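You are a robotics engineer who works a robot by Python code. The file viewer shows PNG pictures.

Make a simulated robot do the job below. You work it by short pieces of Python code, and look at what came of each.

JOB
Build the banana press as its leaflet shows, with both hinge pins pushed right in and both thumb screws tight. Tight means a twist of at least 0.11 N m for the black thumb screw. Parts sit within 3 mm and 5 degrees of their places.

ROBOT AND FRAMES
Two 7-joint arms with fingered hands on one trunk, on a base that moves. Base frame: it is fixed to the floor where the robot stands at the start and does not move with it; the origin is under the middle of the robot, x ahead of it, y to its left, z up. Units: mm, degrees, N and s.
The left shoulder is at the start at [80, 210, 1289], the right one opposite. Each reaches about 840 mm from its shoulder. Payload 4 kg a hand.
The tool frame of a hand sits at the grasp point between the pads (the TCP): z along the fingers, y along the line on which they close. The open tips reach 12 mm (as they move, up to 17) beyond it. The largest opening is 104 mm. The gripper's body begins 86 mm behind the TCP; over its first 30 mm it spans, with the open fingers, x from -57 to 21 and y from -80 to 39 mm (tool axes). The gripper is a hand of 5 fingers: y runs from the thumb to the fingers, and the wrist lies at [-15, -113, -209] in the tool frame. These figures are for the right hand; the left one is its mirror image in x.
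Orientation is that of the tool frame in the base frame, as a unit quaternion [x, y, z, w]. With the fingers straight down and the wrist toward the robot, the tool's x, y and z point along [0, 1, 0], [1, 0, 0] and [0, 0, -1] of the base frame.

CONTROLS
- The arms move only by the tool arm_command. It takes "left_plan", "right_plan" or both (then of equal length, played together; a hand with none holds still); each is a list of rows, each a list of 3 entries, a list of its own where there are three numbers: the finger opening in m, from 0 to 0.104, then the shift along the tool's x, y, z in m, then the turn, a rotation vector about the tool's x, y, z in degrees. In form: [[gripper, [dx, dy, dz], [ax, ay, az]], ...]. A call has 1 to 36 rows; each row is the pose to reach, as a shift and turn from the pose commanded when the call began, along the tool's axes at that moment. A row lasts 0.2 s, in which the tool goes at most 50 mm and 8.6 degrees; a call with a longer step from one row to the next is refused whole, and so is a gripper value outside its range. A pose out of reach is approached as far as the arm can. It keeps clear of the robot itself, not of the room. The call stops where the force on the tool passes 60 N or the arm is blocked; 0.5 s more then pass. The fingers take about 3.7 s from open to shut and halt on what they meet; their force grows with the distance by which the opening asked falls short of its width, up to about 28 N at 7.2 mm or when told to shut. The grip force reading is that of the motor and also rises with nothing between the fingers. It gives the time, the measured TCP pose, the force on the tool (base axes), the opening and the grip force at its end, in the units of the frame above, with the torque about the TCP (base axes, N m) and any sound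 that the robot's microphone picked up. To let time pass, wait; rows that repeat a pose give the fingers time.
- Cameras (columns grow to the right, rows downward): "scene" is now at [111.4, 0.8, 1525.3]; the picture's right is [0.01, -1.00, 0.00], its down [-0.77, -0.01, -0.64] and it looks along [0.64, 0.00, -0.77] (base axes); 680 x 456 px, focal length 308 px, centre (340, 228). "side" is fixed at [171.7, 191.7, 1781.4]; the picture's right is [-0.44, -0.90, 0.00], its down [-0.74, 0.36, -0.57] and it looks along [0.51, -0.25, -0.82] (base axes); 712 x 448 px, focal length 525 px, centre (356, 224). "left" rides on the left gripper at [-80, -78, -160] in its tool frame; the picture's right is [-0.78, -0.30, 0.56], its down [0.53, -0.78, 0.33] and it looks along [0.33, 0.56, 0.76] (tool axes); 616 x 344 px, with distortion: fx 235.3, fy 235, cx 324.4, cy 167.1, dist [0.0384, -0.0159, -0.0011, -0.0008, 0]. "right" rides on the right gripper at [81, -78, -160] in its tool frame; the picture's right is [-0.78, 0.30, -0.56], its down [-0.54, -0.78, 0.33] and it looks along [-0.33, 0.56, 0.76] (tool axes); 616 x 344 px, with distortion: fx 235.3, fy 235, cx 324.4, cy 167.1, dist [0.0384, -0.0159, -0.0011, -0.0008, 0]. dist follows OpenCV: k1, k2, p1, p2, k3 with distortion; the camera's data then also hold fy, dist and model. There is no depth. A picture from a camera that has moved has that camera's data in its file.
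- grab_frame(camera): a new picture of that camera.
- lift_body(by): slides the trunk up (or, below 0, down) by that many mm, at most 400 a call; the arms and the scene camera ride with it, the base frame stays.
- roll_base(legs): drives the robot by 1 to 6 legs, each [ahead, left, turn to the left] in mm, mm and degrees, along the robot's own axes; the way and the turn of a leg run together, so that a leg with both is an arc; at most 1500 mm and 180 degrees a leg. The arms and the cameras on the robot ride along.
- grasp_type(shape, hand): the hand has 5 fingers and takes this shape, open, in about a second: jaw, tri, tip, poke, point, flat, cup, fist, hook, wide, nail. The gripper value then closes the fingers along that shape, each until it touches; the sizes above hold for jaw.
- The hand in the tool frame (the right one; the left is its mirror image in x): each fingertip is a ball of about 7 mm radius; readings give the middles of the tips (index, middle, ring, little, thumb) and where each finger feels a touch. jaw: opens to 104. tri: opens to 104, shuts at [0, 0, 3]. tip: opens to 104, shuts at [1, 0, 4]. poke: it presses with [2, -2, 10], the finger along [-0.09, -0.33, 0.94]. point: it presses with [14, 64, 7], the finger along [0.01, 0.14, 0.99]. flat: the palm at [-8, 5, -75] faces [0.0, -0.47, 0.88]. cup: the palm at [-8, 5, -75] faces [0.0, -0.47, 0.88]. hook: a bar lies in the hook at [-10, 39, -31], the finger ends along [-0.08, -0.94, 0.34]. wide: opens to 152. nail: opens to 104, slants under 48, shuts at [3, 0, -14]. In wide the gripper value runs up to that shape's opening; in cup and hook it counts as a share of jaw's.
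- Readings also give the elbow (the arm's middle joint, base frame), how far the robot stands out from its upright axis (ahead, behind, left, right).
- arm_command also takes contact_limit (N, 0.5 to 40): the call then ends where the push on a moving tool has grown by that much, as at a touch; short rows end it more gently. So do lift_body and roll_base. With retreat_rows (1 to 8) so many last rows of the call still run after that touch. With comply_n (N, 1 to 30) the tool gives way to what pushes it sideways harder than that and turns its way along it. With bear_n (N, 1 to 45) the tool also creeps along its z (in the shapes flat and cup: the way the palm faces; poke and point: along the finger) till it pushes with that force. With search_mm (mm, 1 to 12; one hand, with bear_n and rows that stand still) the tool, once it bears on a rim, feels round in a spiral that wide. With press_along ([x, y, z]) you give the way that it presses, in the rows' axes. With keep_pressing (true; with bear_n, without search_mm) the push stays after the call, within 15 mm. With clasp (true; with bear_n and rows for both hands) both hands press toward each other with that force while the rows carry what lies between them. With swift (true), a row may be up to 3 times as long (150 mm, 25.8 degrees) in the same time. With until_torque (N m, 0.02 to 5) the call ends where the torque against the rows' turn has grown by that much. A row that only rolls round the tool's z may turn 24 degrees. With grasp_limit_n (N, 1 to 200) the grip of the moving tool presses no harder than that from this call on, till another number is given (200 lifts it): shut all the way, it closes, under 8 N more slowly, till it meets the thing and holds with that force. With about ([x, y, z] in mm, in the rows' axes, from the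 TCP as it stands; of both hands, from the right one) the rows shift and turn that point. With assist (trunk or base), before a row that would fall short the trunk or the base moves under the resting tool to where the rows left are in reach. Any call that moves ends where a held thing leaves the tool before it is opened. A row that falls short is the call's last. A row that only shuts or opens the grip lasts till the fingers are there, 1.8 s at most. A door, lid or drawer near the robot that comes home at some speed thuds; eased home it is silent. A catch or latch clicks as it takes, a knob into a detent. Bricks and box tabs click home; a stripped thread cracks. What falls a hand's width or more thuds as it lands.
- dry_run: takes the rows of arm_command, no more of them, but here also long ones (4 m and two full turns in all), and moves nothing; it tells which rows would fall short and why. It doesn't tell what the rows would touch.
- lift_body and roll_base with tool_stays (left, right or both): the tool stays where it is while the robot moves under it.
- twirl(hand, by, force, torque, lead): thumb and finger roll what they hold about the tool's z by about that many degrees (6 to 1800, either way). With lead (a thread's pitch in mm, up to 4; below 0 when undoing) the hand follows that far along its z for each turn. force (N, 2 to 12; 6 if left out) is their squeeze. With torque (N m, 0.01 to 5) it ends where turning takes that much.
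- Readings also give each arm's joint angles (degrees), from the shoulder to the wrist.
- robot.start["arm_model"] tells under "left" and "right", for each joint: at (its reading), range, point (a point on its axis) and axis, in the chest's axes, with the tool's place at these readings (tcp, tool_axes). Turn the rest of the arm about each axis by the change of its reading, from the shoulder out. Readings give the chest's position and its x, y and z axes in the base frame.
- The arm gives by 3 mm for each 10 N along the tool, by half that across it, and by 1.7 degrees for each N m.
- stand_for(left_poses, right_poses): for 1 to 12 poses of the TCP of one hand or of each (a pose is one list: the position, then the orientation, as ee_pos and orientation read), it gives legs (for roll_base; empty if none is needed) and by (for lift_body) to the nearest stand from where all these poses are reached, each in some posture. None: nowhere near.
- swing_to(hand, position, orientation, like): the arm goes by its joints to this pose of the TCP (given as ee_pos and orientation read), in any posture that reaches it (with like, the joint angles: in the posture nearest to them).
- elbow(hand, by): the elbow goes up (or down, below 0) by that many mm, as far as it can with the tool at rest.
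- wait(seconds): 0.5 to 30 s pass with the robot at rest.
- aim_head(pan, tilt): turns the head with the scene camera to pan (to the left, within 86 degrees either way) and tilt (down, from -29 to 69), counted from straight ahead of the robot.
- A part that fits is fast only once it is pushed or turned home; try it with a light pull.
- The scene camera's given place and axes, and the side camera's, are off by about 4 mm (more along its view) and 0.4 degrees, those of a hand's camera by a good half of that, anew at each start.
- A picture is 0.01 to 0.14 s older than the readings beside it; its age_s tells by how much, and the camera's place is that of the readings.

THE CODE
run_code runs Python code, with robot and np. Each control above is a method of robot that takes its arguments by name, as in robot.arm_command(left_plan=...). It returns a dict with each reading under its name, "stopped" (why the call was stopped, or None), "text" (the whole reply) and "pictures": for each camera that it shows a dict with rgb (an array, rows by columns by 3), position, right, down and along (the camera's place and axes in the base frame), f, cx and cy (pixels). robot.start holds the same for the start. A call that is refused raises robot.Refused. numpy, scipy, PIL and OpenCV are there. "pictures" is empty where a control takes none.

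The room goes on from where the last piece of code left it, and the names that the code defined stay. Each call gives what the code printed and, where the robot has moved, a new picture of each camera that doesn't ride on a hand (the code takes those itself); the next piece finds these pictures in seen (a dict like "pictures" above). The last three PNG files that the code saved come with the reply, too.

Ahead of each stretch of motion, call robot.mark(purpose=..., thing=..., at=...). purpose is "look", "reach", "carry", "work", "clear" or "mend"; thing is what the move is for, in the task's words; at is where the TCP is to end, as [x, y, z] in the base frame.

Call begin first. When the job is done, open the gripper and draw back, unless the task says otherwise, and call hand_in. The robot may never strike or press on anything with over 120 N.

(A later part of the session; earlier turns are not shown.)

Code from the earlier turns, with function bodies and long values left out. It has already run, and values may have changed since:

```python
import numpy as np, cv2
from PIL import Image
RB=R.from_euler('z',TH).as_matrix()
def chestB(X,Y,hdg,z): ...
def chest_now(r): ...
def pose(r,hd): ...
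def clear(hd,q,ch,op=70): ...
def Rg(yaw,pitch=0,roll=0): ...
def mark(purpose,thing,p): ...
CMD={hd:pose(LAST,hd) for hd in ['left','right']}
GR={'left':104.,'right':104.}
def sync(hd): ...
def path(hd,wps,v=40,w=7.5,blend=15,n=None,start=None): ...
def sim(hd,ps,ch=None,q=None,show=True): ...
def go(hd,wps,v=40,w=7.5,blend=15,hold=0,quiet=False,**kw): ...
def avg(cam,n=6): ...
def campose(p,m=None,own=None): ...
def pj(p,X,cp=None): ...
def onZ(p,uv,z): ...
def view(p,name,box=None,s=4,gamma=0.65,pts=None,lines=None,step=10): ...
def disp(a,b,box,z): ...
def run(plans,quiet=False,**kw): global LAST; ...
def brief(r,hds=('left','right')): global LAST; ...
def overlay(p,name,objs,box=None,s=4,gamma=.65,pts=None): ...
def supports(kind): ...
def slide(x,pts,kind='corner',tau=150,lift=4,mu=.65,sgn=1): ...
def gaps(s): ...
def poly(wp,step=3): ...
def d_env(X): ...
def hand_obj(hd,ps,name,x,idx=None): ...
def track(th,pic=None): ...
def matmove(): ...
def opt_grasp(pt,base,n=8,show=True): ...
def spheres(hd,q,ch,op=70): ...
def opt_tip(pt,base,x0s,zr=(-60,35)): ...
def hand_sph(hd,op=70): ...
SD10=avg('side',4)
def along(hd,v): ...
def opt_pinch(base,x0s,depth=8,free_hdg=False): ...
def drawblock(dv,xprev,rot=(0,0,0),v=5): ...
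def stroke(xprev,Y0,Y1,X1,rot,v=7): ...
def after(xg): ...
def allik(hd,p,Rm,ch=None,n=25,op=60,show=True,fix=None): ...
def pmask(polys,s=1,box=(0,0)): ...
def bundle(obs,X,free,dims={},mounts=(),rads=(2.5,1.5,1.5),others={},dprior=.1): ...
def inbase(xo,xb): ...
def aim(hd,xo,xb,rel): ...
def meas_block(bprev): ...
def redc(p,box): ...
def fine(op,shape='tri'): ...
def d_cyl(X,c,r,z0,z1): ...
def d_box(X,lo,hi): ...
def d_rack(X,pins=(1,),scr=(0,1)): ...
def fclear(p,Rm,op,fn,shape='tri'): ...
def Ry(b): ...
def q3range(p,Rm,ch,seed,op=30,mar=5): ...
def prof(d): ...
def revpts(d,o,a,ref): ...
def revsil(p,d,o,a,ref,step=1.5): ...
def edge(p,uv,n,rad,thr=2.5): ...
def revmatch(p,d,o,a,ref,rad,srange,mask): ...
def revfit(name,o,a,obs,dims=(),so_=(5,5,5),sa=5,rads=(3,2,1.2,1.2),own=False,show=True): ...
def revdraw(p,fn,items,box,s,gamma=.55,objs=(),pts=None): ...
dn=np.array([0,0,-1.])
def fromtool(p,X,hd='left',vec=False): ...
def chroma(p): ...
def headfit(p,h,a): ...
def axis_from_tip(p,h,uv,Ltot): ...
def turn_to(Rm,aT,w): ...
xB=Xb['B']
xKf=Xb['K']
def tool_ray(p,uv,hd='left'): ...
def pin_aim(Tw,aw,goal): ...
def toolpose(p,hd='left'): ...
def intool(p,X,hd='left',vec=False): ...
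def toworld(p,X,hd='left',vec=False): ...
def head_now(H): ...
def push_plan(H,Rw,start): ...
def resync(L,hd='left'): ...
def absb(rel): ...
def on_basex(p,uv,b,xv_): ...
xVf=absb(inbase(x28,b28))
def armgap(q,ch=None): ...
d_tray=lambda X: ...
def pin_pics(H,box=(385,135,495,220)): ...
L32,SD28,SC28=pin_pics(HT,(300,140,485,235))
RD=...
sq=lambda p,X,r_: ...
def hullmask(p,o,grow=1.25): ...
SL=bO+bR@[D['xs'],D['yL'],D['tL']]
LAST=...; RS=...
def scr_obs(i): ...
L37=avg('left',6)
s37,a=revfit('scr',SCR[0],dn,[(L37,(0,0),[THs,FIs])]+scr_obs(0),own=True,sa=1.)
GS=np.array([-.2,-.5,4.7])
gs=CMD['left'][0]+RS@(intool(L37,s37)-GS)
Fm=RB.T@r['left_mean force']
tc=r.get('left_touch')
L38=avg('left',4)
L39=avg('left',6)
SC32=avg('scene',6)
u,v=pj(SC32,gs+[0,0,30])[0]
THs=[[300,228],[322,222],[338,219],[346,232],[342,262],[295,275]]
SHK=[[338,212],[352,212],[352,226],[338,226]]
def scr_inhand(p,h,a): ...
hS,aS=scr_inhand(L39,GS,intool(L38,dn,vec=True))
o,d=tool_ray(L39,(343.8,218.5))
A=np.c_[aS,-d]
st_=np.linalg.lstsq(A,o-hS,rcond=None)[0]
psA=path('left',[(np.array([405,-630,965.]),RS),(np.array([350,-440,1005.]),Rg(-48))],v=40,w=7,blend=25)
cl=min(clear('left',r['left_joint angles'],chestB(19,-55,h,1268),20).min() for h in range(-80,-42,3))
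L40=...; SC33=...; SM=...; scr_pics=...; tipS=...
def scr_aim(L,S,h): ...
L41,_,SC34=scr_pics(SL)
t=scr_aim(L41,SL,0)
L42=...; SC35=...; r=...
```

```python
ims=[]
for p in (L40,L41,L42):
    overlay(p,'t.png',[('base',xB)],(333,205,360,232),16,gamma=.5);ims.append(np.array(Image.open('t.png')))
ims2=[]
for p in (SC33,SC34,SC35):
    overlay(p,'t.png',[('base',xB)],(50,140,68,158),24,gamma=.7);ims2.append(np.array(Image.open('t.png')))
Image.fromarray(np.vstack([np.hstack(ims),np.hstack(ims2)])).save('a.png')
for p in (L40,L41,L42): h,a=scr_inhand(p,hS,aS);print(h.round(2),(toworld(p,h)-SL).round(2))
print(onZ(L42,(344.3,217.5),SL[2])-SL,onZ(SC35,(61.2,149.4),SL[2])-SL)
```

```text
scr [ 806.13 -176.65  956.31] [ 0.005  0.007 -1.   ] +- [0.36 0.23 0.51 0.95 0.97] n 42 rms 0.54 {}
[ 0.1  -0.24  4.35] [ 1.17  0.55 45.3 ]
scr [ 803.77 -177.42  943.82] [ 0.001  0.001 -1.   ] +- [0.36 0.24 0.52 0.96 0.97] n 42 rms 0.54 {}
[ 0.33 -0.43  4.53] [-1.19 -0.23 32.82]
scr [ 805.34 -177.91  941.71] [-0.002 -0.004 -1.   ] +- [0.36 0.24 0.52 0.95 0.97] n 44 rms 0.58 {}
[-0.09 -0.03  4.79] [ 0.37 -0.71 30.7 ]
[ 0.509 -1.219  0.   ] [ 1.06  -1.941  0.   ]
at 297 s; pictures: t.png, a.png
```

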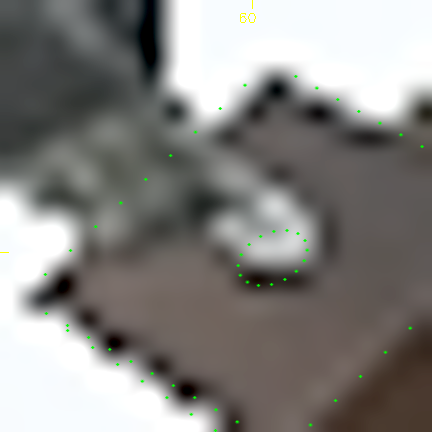

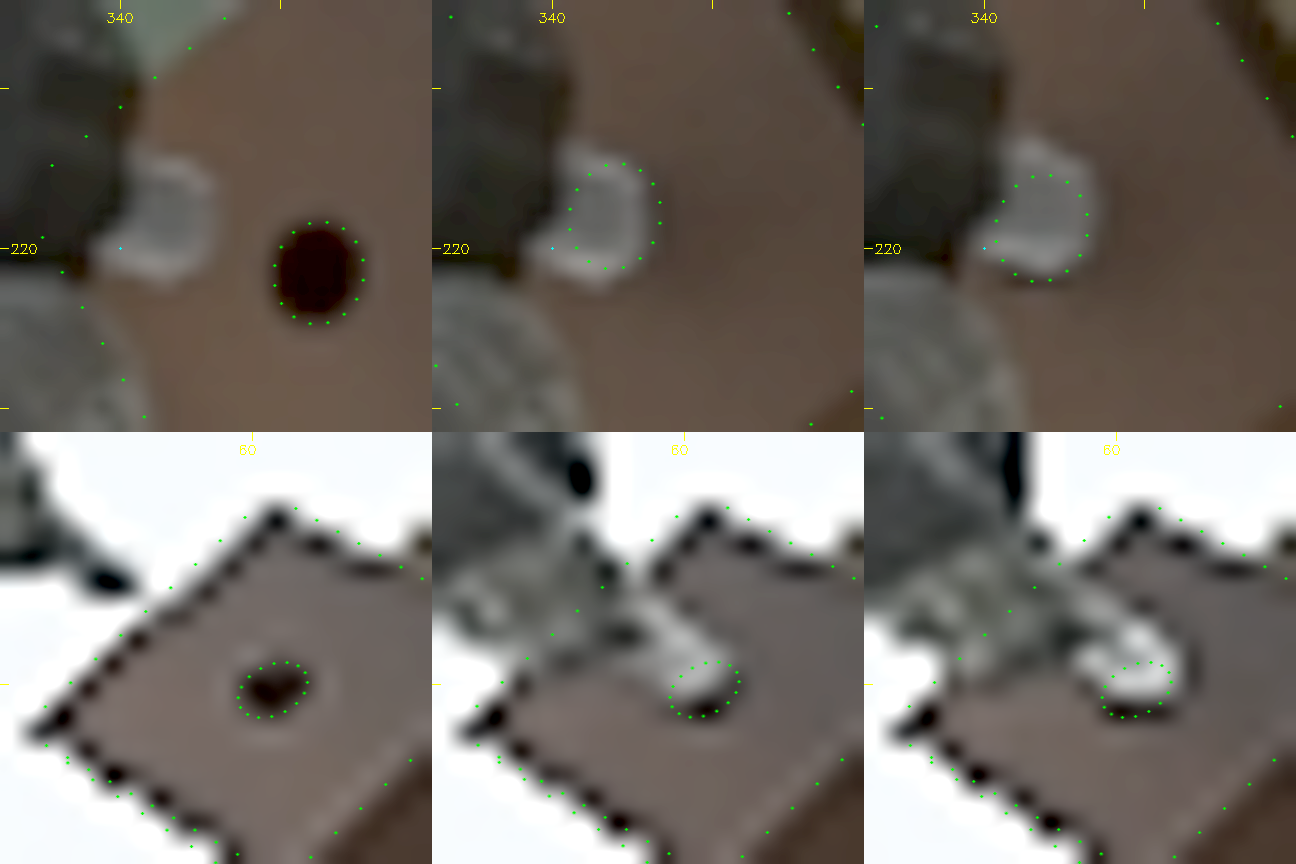

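```python
CMD['left']=(CMD['left'][0],t[1]);p,Rm=CMD['left'];dv=np.array([-.5,1.3,0])
r=run({'left':[(p+dv*.5+[0,0,.9],Rm,17),(p+dv+[0,0,.9],Rm,17)]+[(p+dv-[0,0,z],Rm,17) for z in np.r_[0:17:1.]]},contact_limit=3)
L43,_,SC36=scr_pics(SL)
def tipzoom(Ls,Cs,S):
    ims=[];ims2=[]
    for p in Ls: overlay(p,'c.png',[('base',xB)],(333,205,360,232),16,gamma=.5);ims.append(np.array(Image.open('c.png')))
    for p in Cs: u,v=pj(p,S)[0].astype(int);overlay(p,'c.png',[('base',xB)],(u-10,v-10,u+8,v+8),24,gamma=.7);ims2.append(np.array(Image.open('c.png')))
    Image.fromarray(np.vstack([np.hstack(ims),np.hstack(ims2)])).save('c.png')
tipzoom([L42,L43],[SC35,SC36],SL)
```

```text
off left [ 0.5 -1.1  1. ] [-0.1 -0.1  0.1]
t 301.4 stopped: stopped in row 19 (left hand): the force on the tool changed by as much as was asked; the commanded pose now lies on the row's line, as far along as the tool got | chest [  20.7  -54.7 1265.9] -45.7
  left [ 805.9 -177.   932.2] F [-0.1 -0.   1.2] T [-0.02 -0.01  0.03] op 20.3 gf 13.0 q [ 34.  51. -21.  54.   5. -66.  20.] elb [ 440.    4. 1062.]
   left_touch : [[-0.8, 12.5, 4.0], None, None, None, [0.7, -12.2, 2.4]]
   stopped in row 19 (left hand) : the force on the tool changed by as much as was asked; the commanded pose now lies on the row's line, as far along as the tool got
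n [116, 153, 57, 60, 344, 105, 136, 599, 146] rms 0.343
  {}
tip [  0.36   0.56 -14.78] head [ 0.42  0.58 15.99]
at 301 s; pictures: scene, side, a.png, b.png, c.png
```

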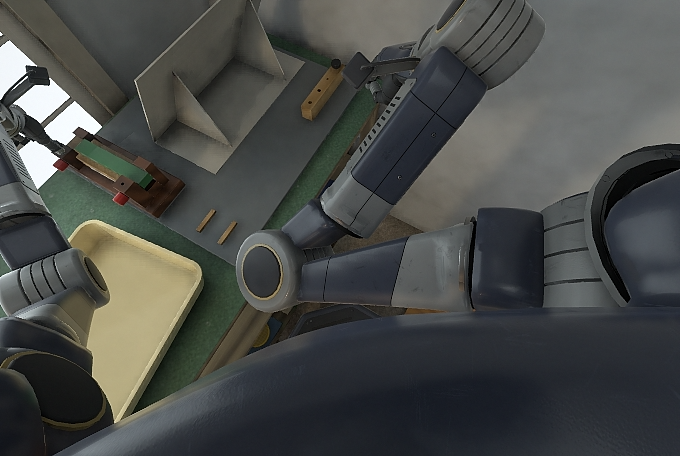

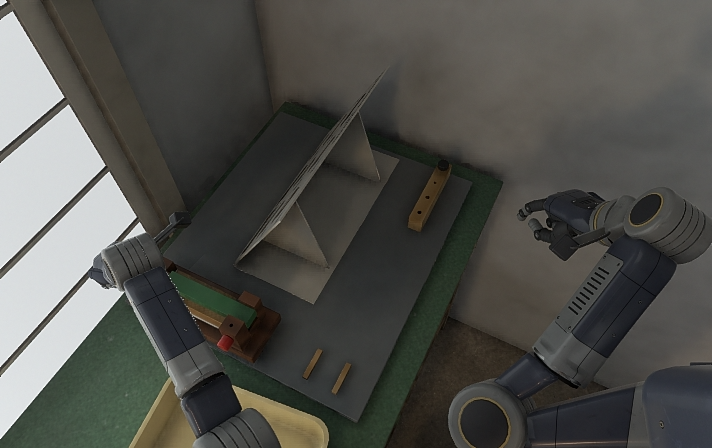

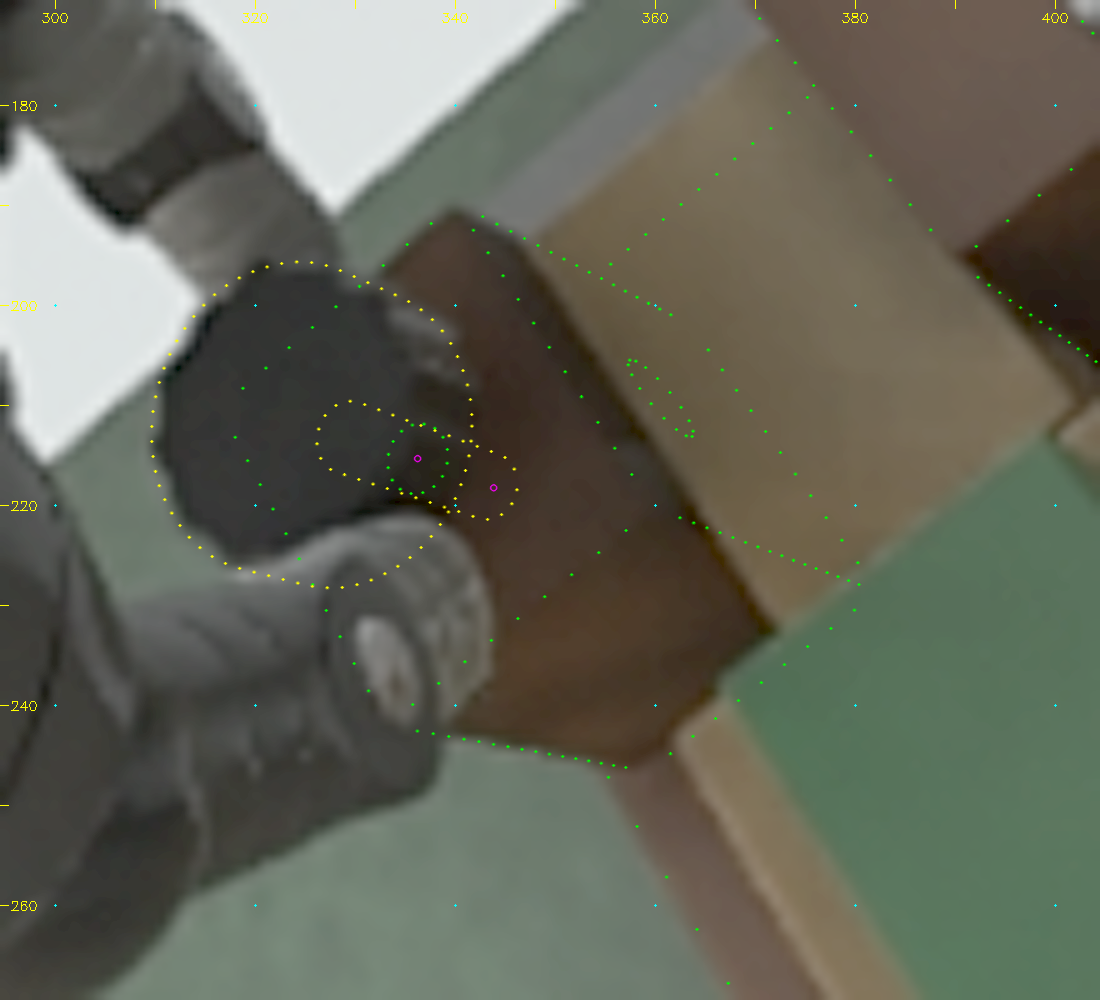

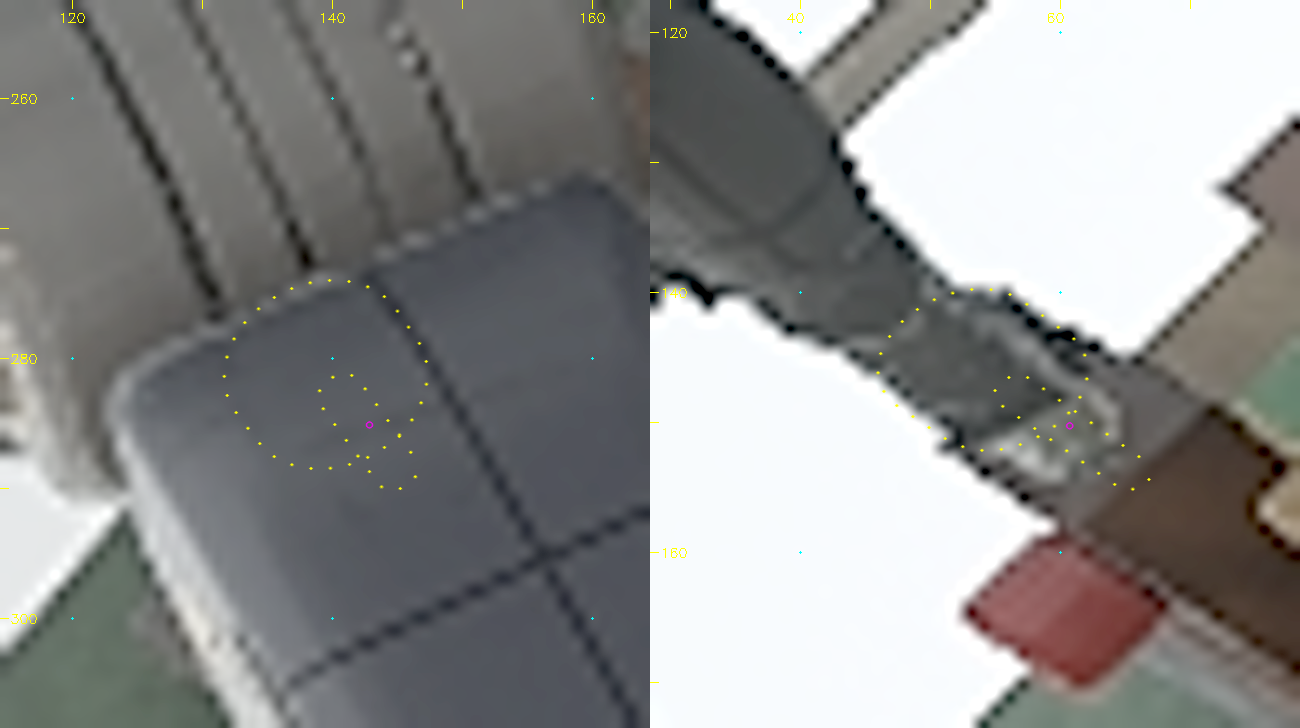

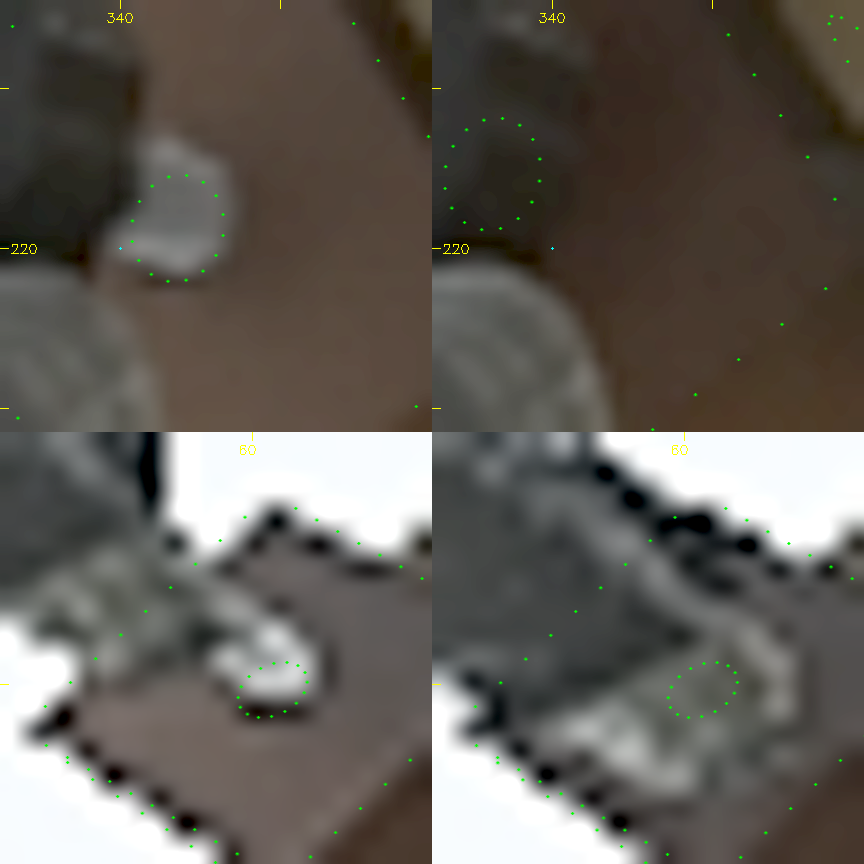

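```python
import inspect
L0=avg('left',8);Sd0=avg('side',8);C0=avg('scene',8)
Image.fromarray(L0['rgb'].astype(np.uint8)).resize((1232,688),Image.LANCZOS).save('a.png')
Image.fromarray(Sd0['rgb'].astype(np.uint8)).resize((1424,896),Image.LANCZOS).save('b.png')
Image.fromarray(C0['rgb'].astype(np.uint8)).resize((1360,912),Image.LANCZOS).save('c.png')
print(RD['scr'],hS,aS)
```

```text
{'R': np.float64(12.385883381287963), 'H': np.float64(5.6446883789782865), 'b': 1.0, 'r': 3.0, 'L': np.float64(25.11692763656346), 'c': 1.0, 'rt': 2.0} [ 0.025 -0.291  4.514] [ 0.005 -0.001  1.   ]
at 301 s; pictures: a.png, b.png, c.png
```

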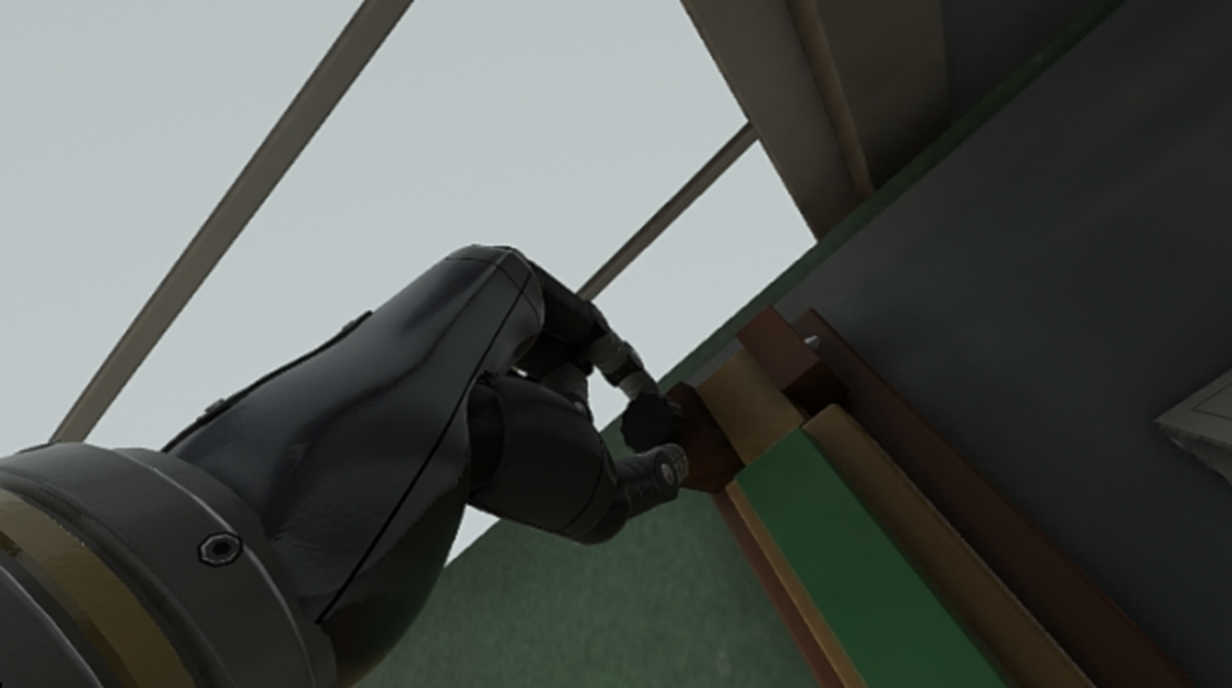

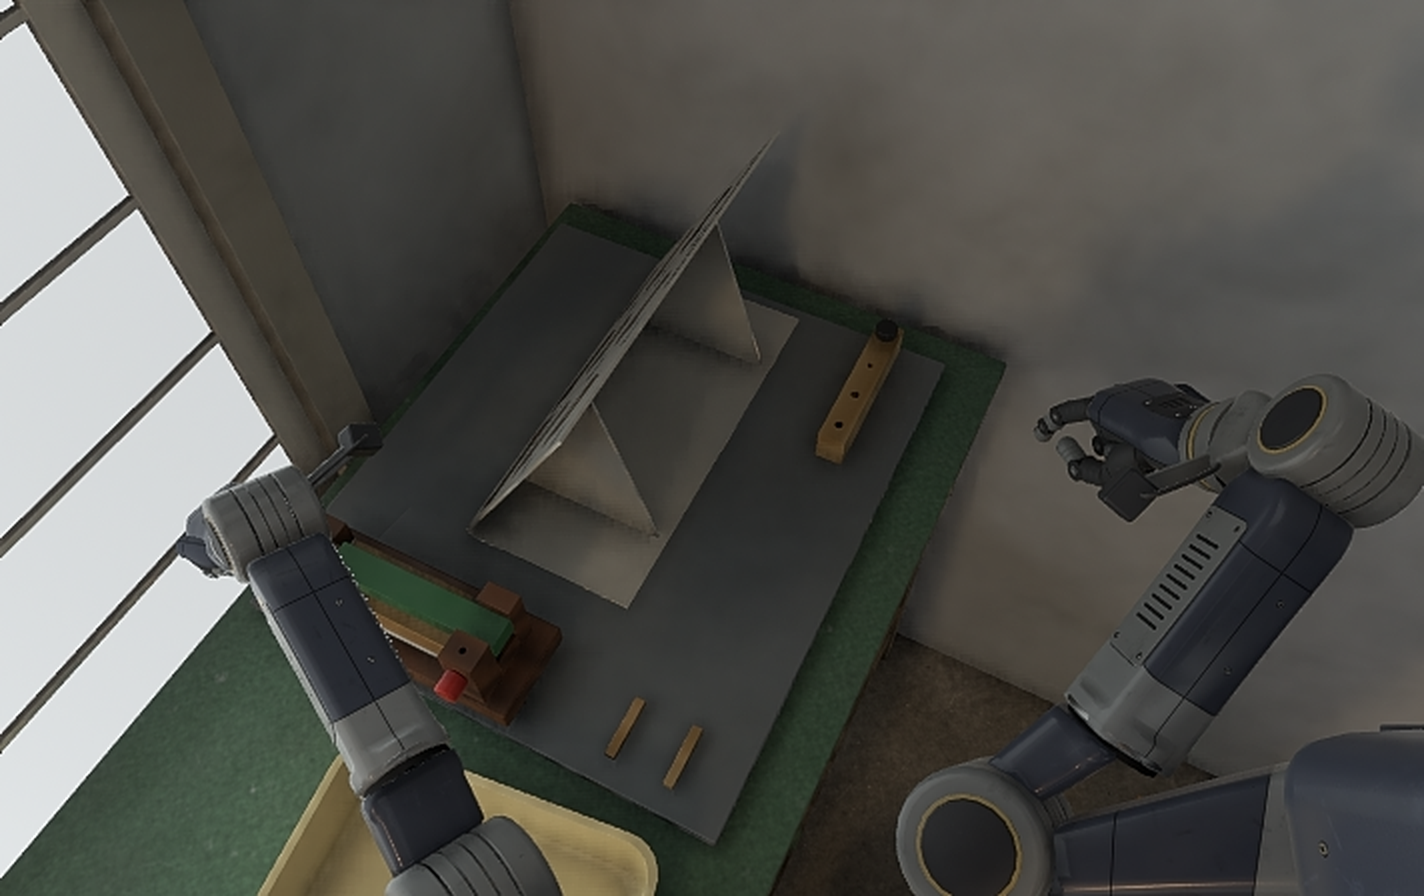

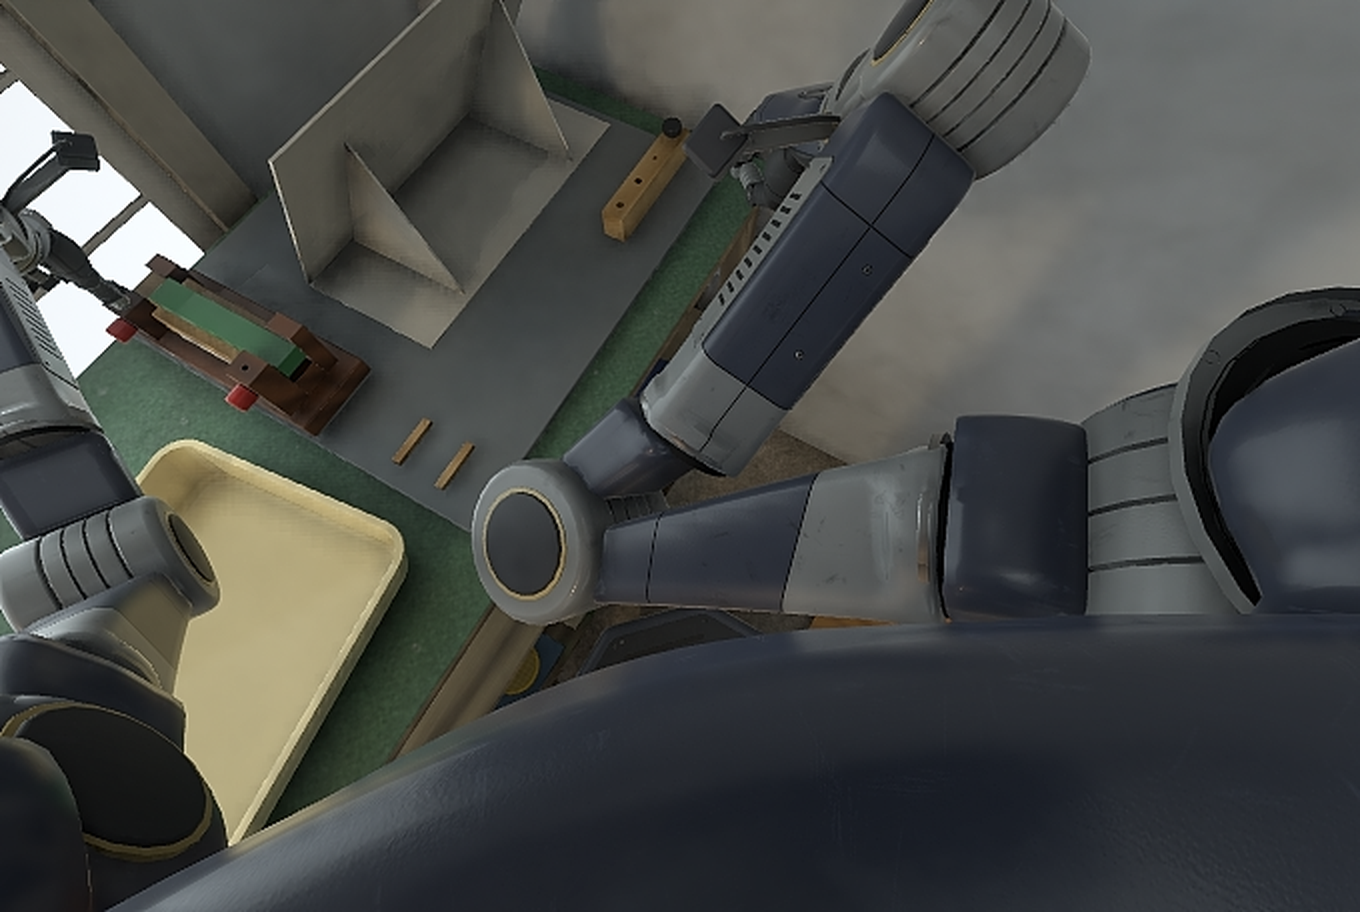

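```python
mark('work','first thumb screw',CMD['left'][0]-[0,0,4])
r=robot.twirl(hand='left',by=360,force=8,torque=0.15,lead=1.5)
print(r['text'][-900:]);brief(r,['left']);sync('left');GR['left']=r['left_opening']
L1=avg('left',8)
def scr_h(L,S,h0,fn='a.png',box=(295,170,405,270)):
    L['mask']=[SM]
    bundle([(L,n,k) for n,k in (('block','K'),('base','B'),('lever','V'))],{'K':xKf,'B':xB,'V':xVf},{},rads=(3,1.5,1.2))
    revdraw(L,fn,[('scr',S+[0,0,h0],dn)],box,10,objs=[('base',xB)],gamma=.5)
scr_h(L0,SL,16,'a.png');scr_h(L1,SL,16,'b.png')
```

```text
, -6.3, -65.0], [-2.0, -21.9, 3.3]]
left_joint angles: [34.6, 50.4, -20.8, 53.7, 4.8, -66.4, 19.5]
left_elbow: [346.0, 264.9, 1061.3]
right_ee_pos: [422.8, -263.7, 1089.9]
right_orientation: [0.758, 0.652, -0.002, 0.001]
right_wrist_force: [-0.2, -0.4, 0.5]
right_torque: [0.0, 0.01, 0.0]
right_opening: 96.0
right_grasp_force: 0.0
right_shape: point
right_fingertips: [[14.1, 62.0, 0.0], [-9.5, -7.3, -57.2], [-25.7, -9.0, -63.0], [-36.5, -9.9, -66.5], [17.0, 30.8, -26.9]]
right_joint angles: [-61.2, 62.4, 64.5, 130.8, -50.2, -103.4, -46.3]
right_elbow: [236.4, -30.1, 1122.0]
trunk travel left (down, up): [-642.0, 198.0]
robot x, y, heading: [45.8, -31.0, -8.2]
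stands out: [683.0, 270.0, 541.0, 297.0]
chest position: [49.7, -30.7, 1265.9]
chest axes: [[0.9896, -0.1435, -0.0026], [0.1435, 0.9896, -0.0012], [0.0028, 0.0008, 1.0]]
head pan, tilt: [-15.0, 68.6]
fingers rolled: 359.0
strokes: 11
t 323.8 stopped: None | chest [  20.8  -54.6 1265.9] -45.7
  left [ 804.7 -176.1  930.3] F [0.4 0.2 1.2] T [-0.02 -0.02 -0.01] op 30.2 gf 0.0 q [ 35.  50. -21.  54.   5. -66.  20.] elb [ 436.    0. 1061.]
   fingers rolled : 359.0
   strokes : 11
n [116, 151, 52] rms 0.384
  {}
n [118, 142, 53] rms 0.385
  {}
at 324 s; pictures: scene, side, a.png, b.png
```

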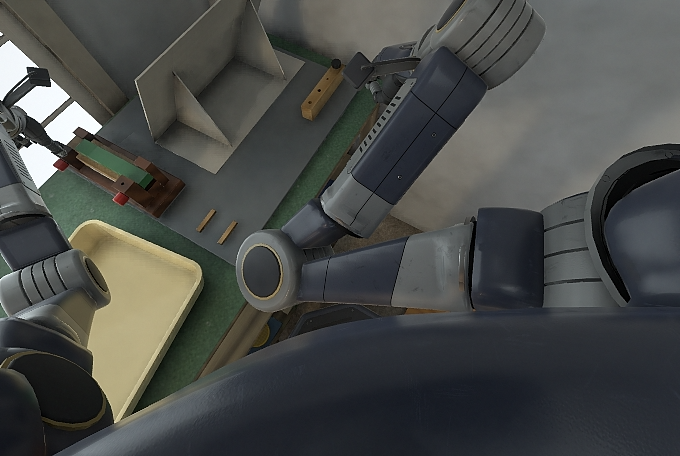

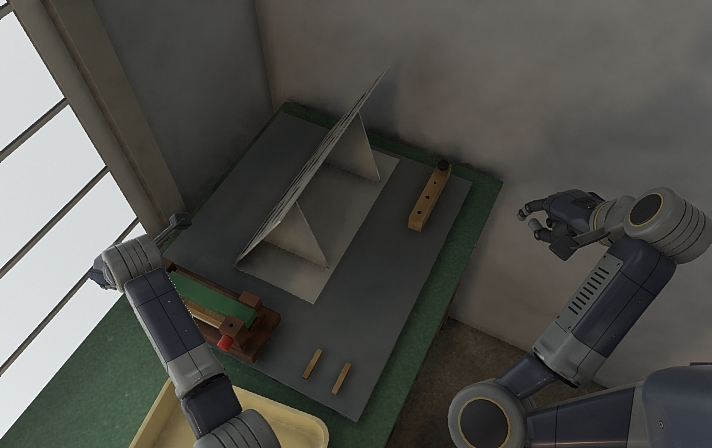

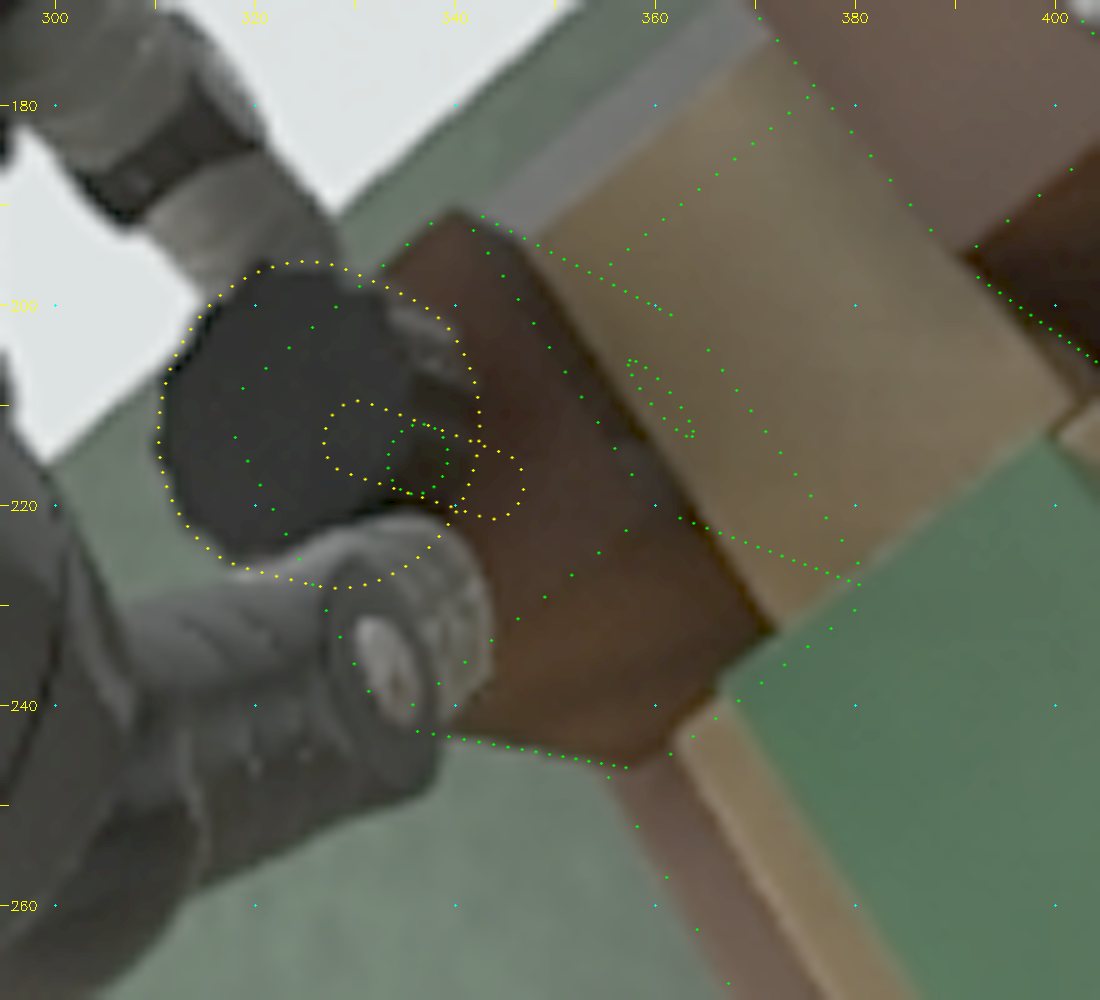

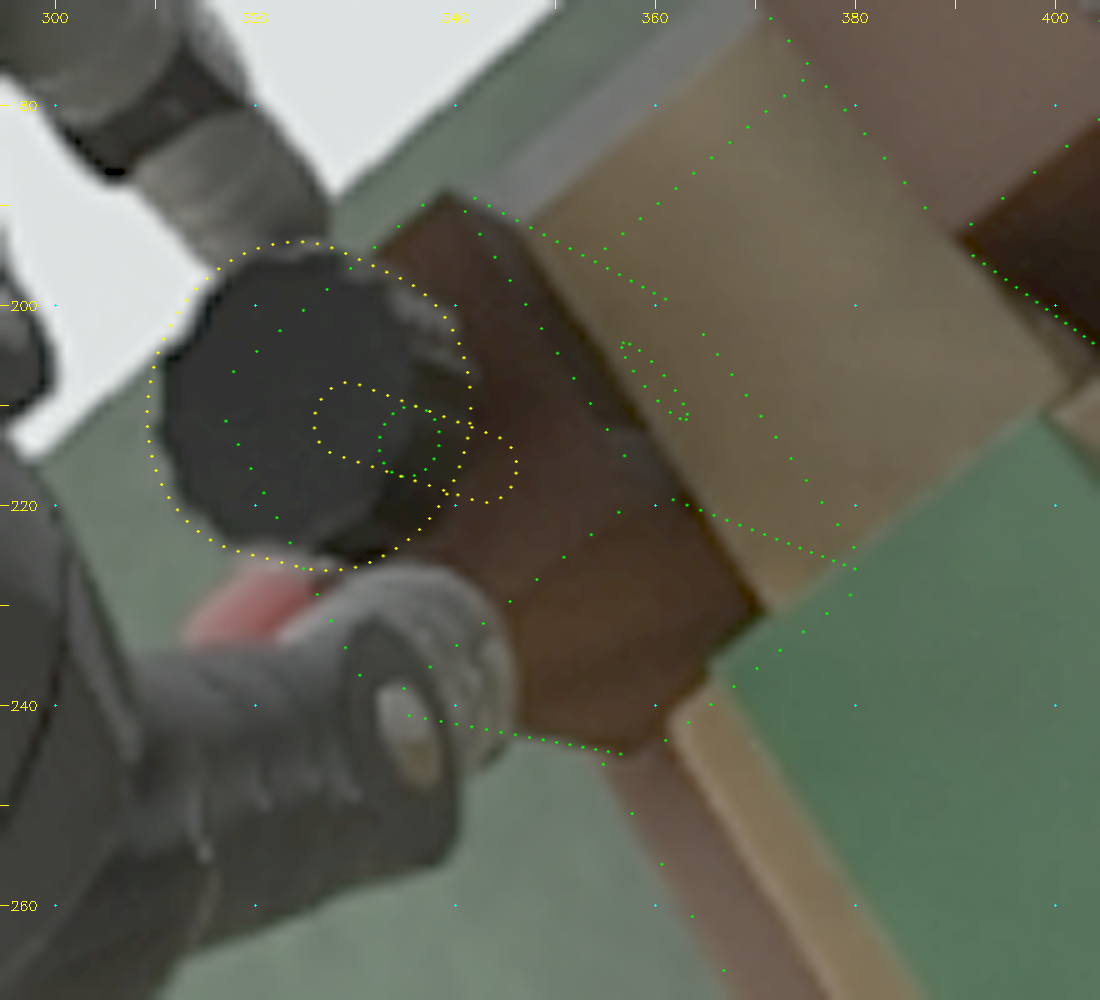

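```python
TH2=[[305,232],[318,224.5],[335,223],[350,228],[350,260],[305,260]]
def scr_z(L,S,h0,masks):
    o,a=revfit('scr',S+[0,0,h0],dn,[(L,(0,0),masks)],so_=(.15,.15,5),sa=.1,rads=(2.5,1.5,1.2,1.2));print(' head',(o-S).round(2),'in tool',intool(L,o).round(2));return o
print(THs,SHK)
o0=scr_z(L0,SL,16,[THs,SHK]);o1=scr_z(L1,SL,14.5,[THs,SHK]);o1b=scr_z(L1,SL,14.5,[TH2,SHK])
revdraw(L1,'a.png',[('scr',o1,dn)],(295,170,405,270),10,objs=[('base',xB)],gamma=.5)
```

```text
[[300, 228], [322, 222], [338, 219], [346, 232], [342, 262], [295, 275]] [[338, 212], [352, 212], [352, 226], [338, 226]]
scr [ 804.94 -177.16  927.29] [ 0. -0. -1.] +- [0.14 0.12 0.28 0.1  0.1 ] n 42 rms 0.64 {}
 head [-0.02  0.04 16.29] in tool [-0.59 -0.67  4.19]
scr [ 805.01 -177.25  925.7 ] [ 0.  0. -1.] +- [0.14 0.12 0.26 0.1  0.1 ] n 44 rms 0.54 {}
 head [ 0.05 -0.06 14.69] in tool [-1.52  0.19  3.51]
scr [ 805.02 -177.26  925.64] [ 0.  0. -1.] +- [0.13 0.11 0.26 0.1  0.1 ] n 47 rms 0.53 {}
 head [ 0.05 -0.07 14.64] in tool [-1.52  0.2   3.57]
at 324 s; pictures: a.png
```

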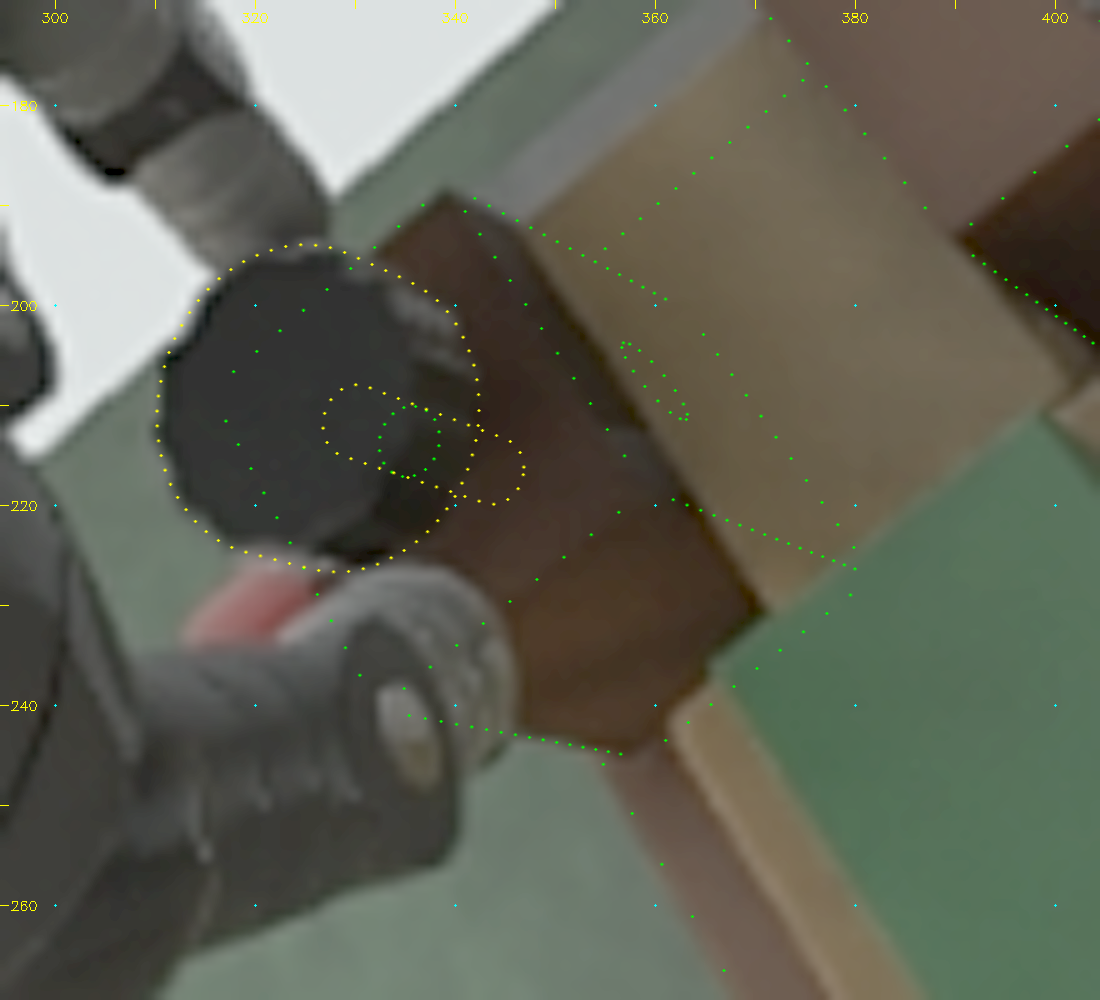

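```python
mark('work','first thumb screw',CMD['left'][0]-[0,0,3])
r=robot.twirl(hand='left',by=960,force=8,torque=0.15,lead=1.5)
print(r['text'][-400:]);brief(r,['left']);sync('left');GR['left']=r['left_opening']
L2=avg('left',8);scr_h(L2,SL,12,'a.png');o2=scr_z(L2,SL,12,[TH2,SHK])
revdraw(L2,'a.png',[('scr',o2,dn)],(295,170,405,270),10,objs=[('base',xB)],gamma=.5)
```

```text
2, 62.4, 64.5, 130.8, -50.2, -103.5, -46.4]
right_elbow: [236.5, -32.8, 1119.5]
trunk travel left (down, up): [-642.0, 198.0]
robot x, y, heading: [45.9, -31.1, -8.2]
stands out: [681.0, 270.0, 584.0, 296.0]
chest position: [49.7, -30.4, 1267.2]
chest axes: [[0.9896, -0.1438, -0.0029], [0.1438, 0.9896, -0.0014], [0.0031, 0.0009, 1.0]]
head pan, tilt: [-15.0, 68.6]
fingers rolled: 896.0
strokes: 25
t 397.1 stopped: None | chest [  21.   -54.3 1267.2] -45.7
  left [ 809.1 -167.5  931.1] F [ 0.8 -1.1 -0.3] T [ 0.02 -0.01  0.01] op 24.8 gf 0.1 q [ 37.  60.  -5.  34.  33. -70. -52.] elb [ 469.    0. 1099.]
   left_mean force : [ 2.19  1.1  -0.2 ]
   left_touch : [[-2.0, 16.4, 4.4], None, None, None, None]
   fingers rolled : 896.0
   strokes : 25
n [148, 190, 101] rms 0.29
  {}
scr [ 804.99 -177.12  923.1 ] [ 0.  0. -1.] +- [0.14 0.11 0.28 0.1  0.1 ] n 61 rms 0.56 {}
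 head [ 0.03  0.07 12.09] in tool [-8.14  6.3   7.52]
at 397 s; pictures: scene, side, a.png
```

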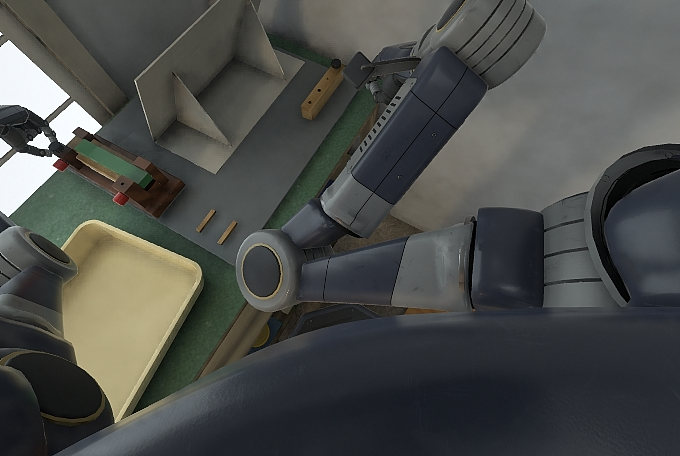

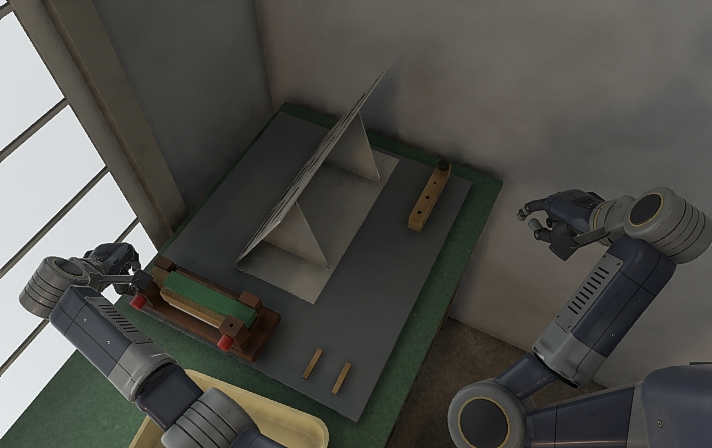

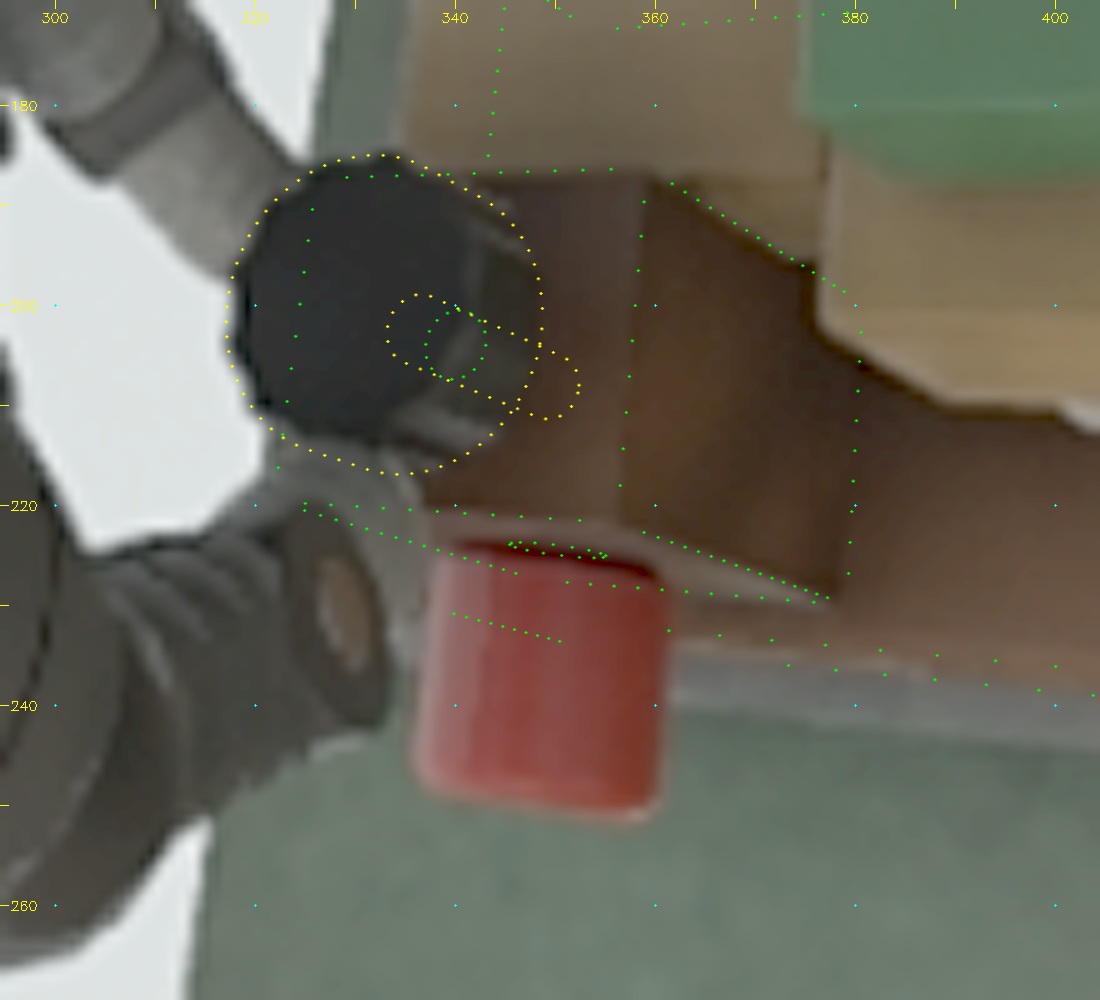

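```python
print(r['text'])
print({k:r[k] for k in r if k not in('pictures','text') and k not in robot.start})
p,Rm=pose(r,'left');print(p,Rm.round(3),np.degrees(np.arctan2(Rm[1,1],Rm[0,1])))
SD=avg('side',8)
print('leaflet',disp(SD10,SD,(350,100,385,190),900)[3],'base',disp(SD28,SD,(240,290,285,345),900)[3],disp(Sd0,SD,(240,290,285,345),900)[3])
Image.fromarray(L2['rgb'].astype(np.uint8)).resize((1232,688),Image.LANCZOS).save('a.png')
overlay(SD,'b.png',[('base',xB)],(100,230,300,380),6,gamma=.6)
```

```text
time: 397.1
left_ee_pos: [744.5, 358.4, 931.1]
left_orientation: [0.831, 0.556, -0.004, 0.002]
left_wrist_force: [1.3, -0.4, -0.3]
left_mean force: [1.07, 2.2, -0.2]
left_torque: [0.02, 0.0, 0.01]
left_opening: 24.8
left_grasp_force: 0.1
left_shape: tip
left_fingertips: [[0.4, 22.4, 3.5], [8.4, -2.1, -58.6], [25.5, -3.9, -64.8], [37.2, -5.2, -71.2], [0.5, -10.2, 1.0]]
left_touch: [[-2.0, 16.4, 4.4], -, -, -, -]
left_joint angles: [37.0, 60.1, -4.9, 34.2, 33.2, -70.3, -52.3]
left_elbow: [372.6, 285.4, 1099.2]
right_ee_pos: [423.0, -263.8, 1089.7]
right_orientation: [0.758, 0.652, -0.003, 0.0]
right_wrist_force: [0.9, 0.1, 0.0]
right_mean force: [-0.02, 0.08, 0.02]
right_torque: [-0.03, 0.01, 0.0]
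right_opening: 96.0
right_grasp_force: 0.1
right_shape: point
right_fingertips: [[14.1, 62.0, 0.0], [-9.5, -7.3, -57.2], [-25.7, -9.0, -63.0], [-36.5, -9.9, -66.5], [17.0, 30.8, -26.9]]
right_joint angles: [-61.2, 62.4, 64.5, 130.8, -50.2, -103.5, -46.4]
right_elbow: [236.5, -32.8, 1119.5]
trunk travel left (down, up): [-642.0, 198.0]
robot x, y, heading: [45.9, -31.1, -8.2]
stands out: [681.0, 270.0, 584.0, 296.0]
chest position: [49.7, -30.4, 1267.2]
chest axes: [[0.9896, -0.1438, -0.0029], [0.1438, 0.9896, -0.0014], [0.0031, 0.0009, 1.0]]
head pan, tilt: [-15.0, 68.6]
fingers rolled: 896.0
strokes: 25
{'left_mean force': [1.07, 2.2, -0.2], 'left_touch': [[-2.0, 16.4, 4.4], None, None, None, None], 'right_mean force': [-0.02, 0.08, 0.02], 'fingers rolled': 896.0, 'strokes': 25}
[ 809.125 -167.473  931.1  ] [[ 0.864  0.503 -0.008]
 [ 0.503 -0.865 -0.003]
 [-0.009 -0.001 -1.   ]] -59.82942993085575
leaflet [0.  0.2 0. ] base [-0.   0.1 -0. ] [-0.1 -0.   0. ]
at 397 s; pictures: a.png, b.png
```

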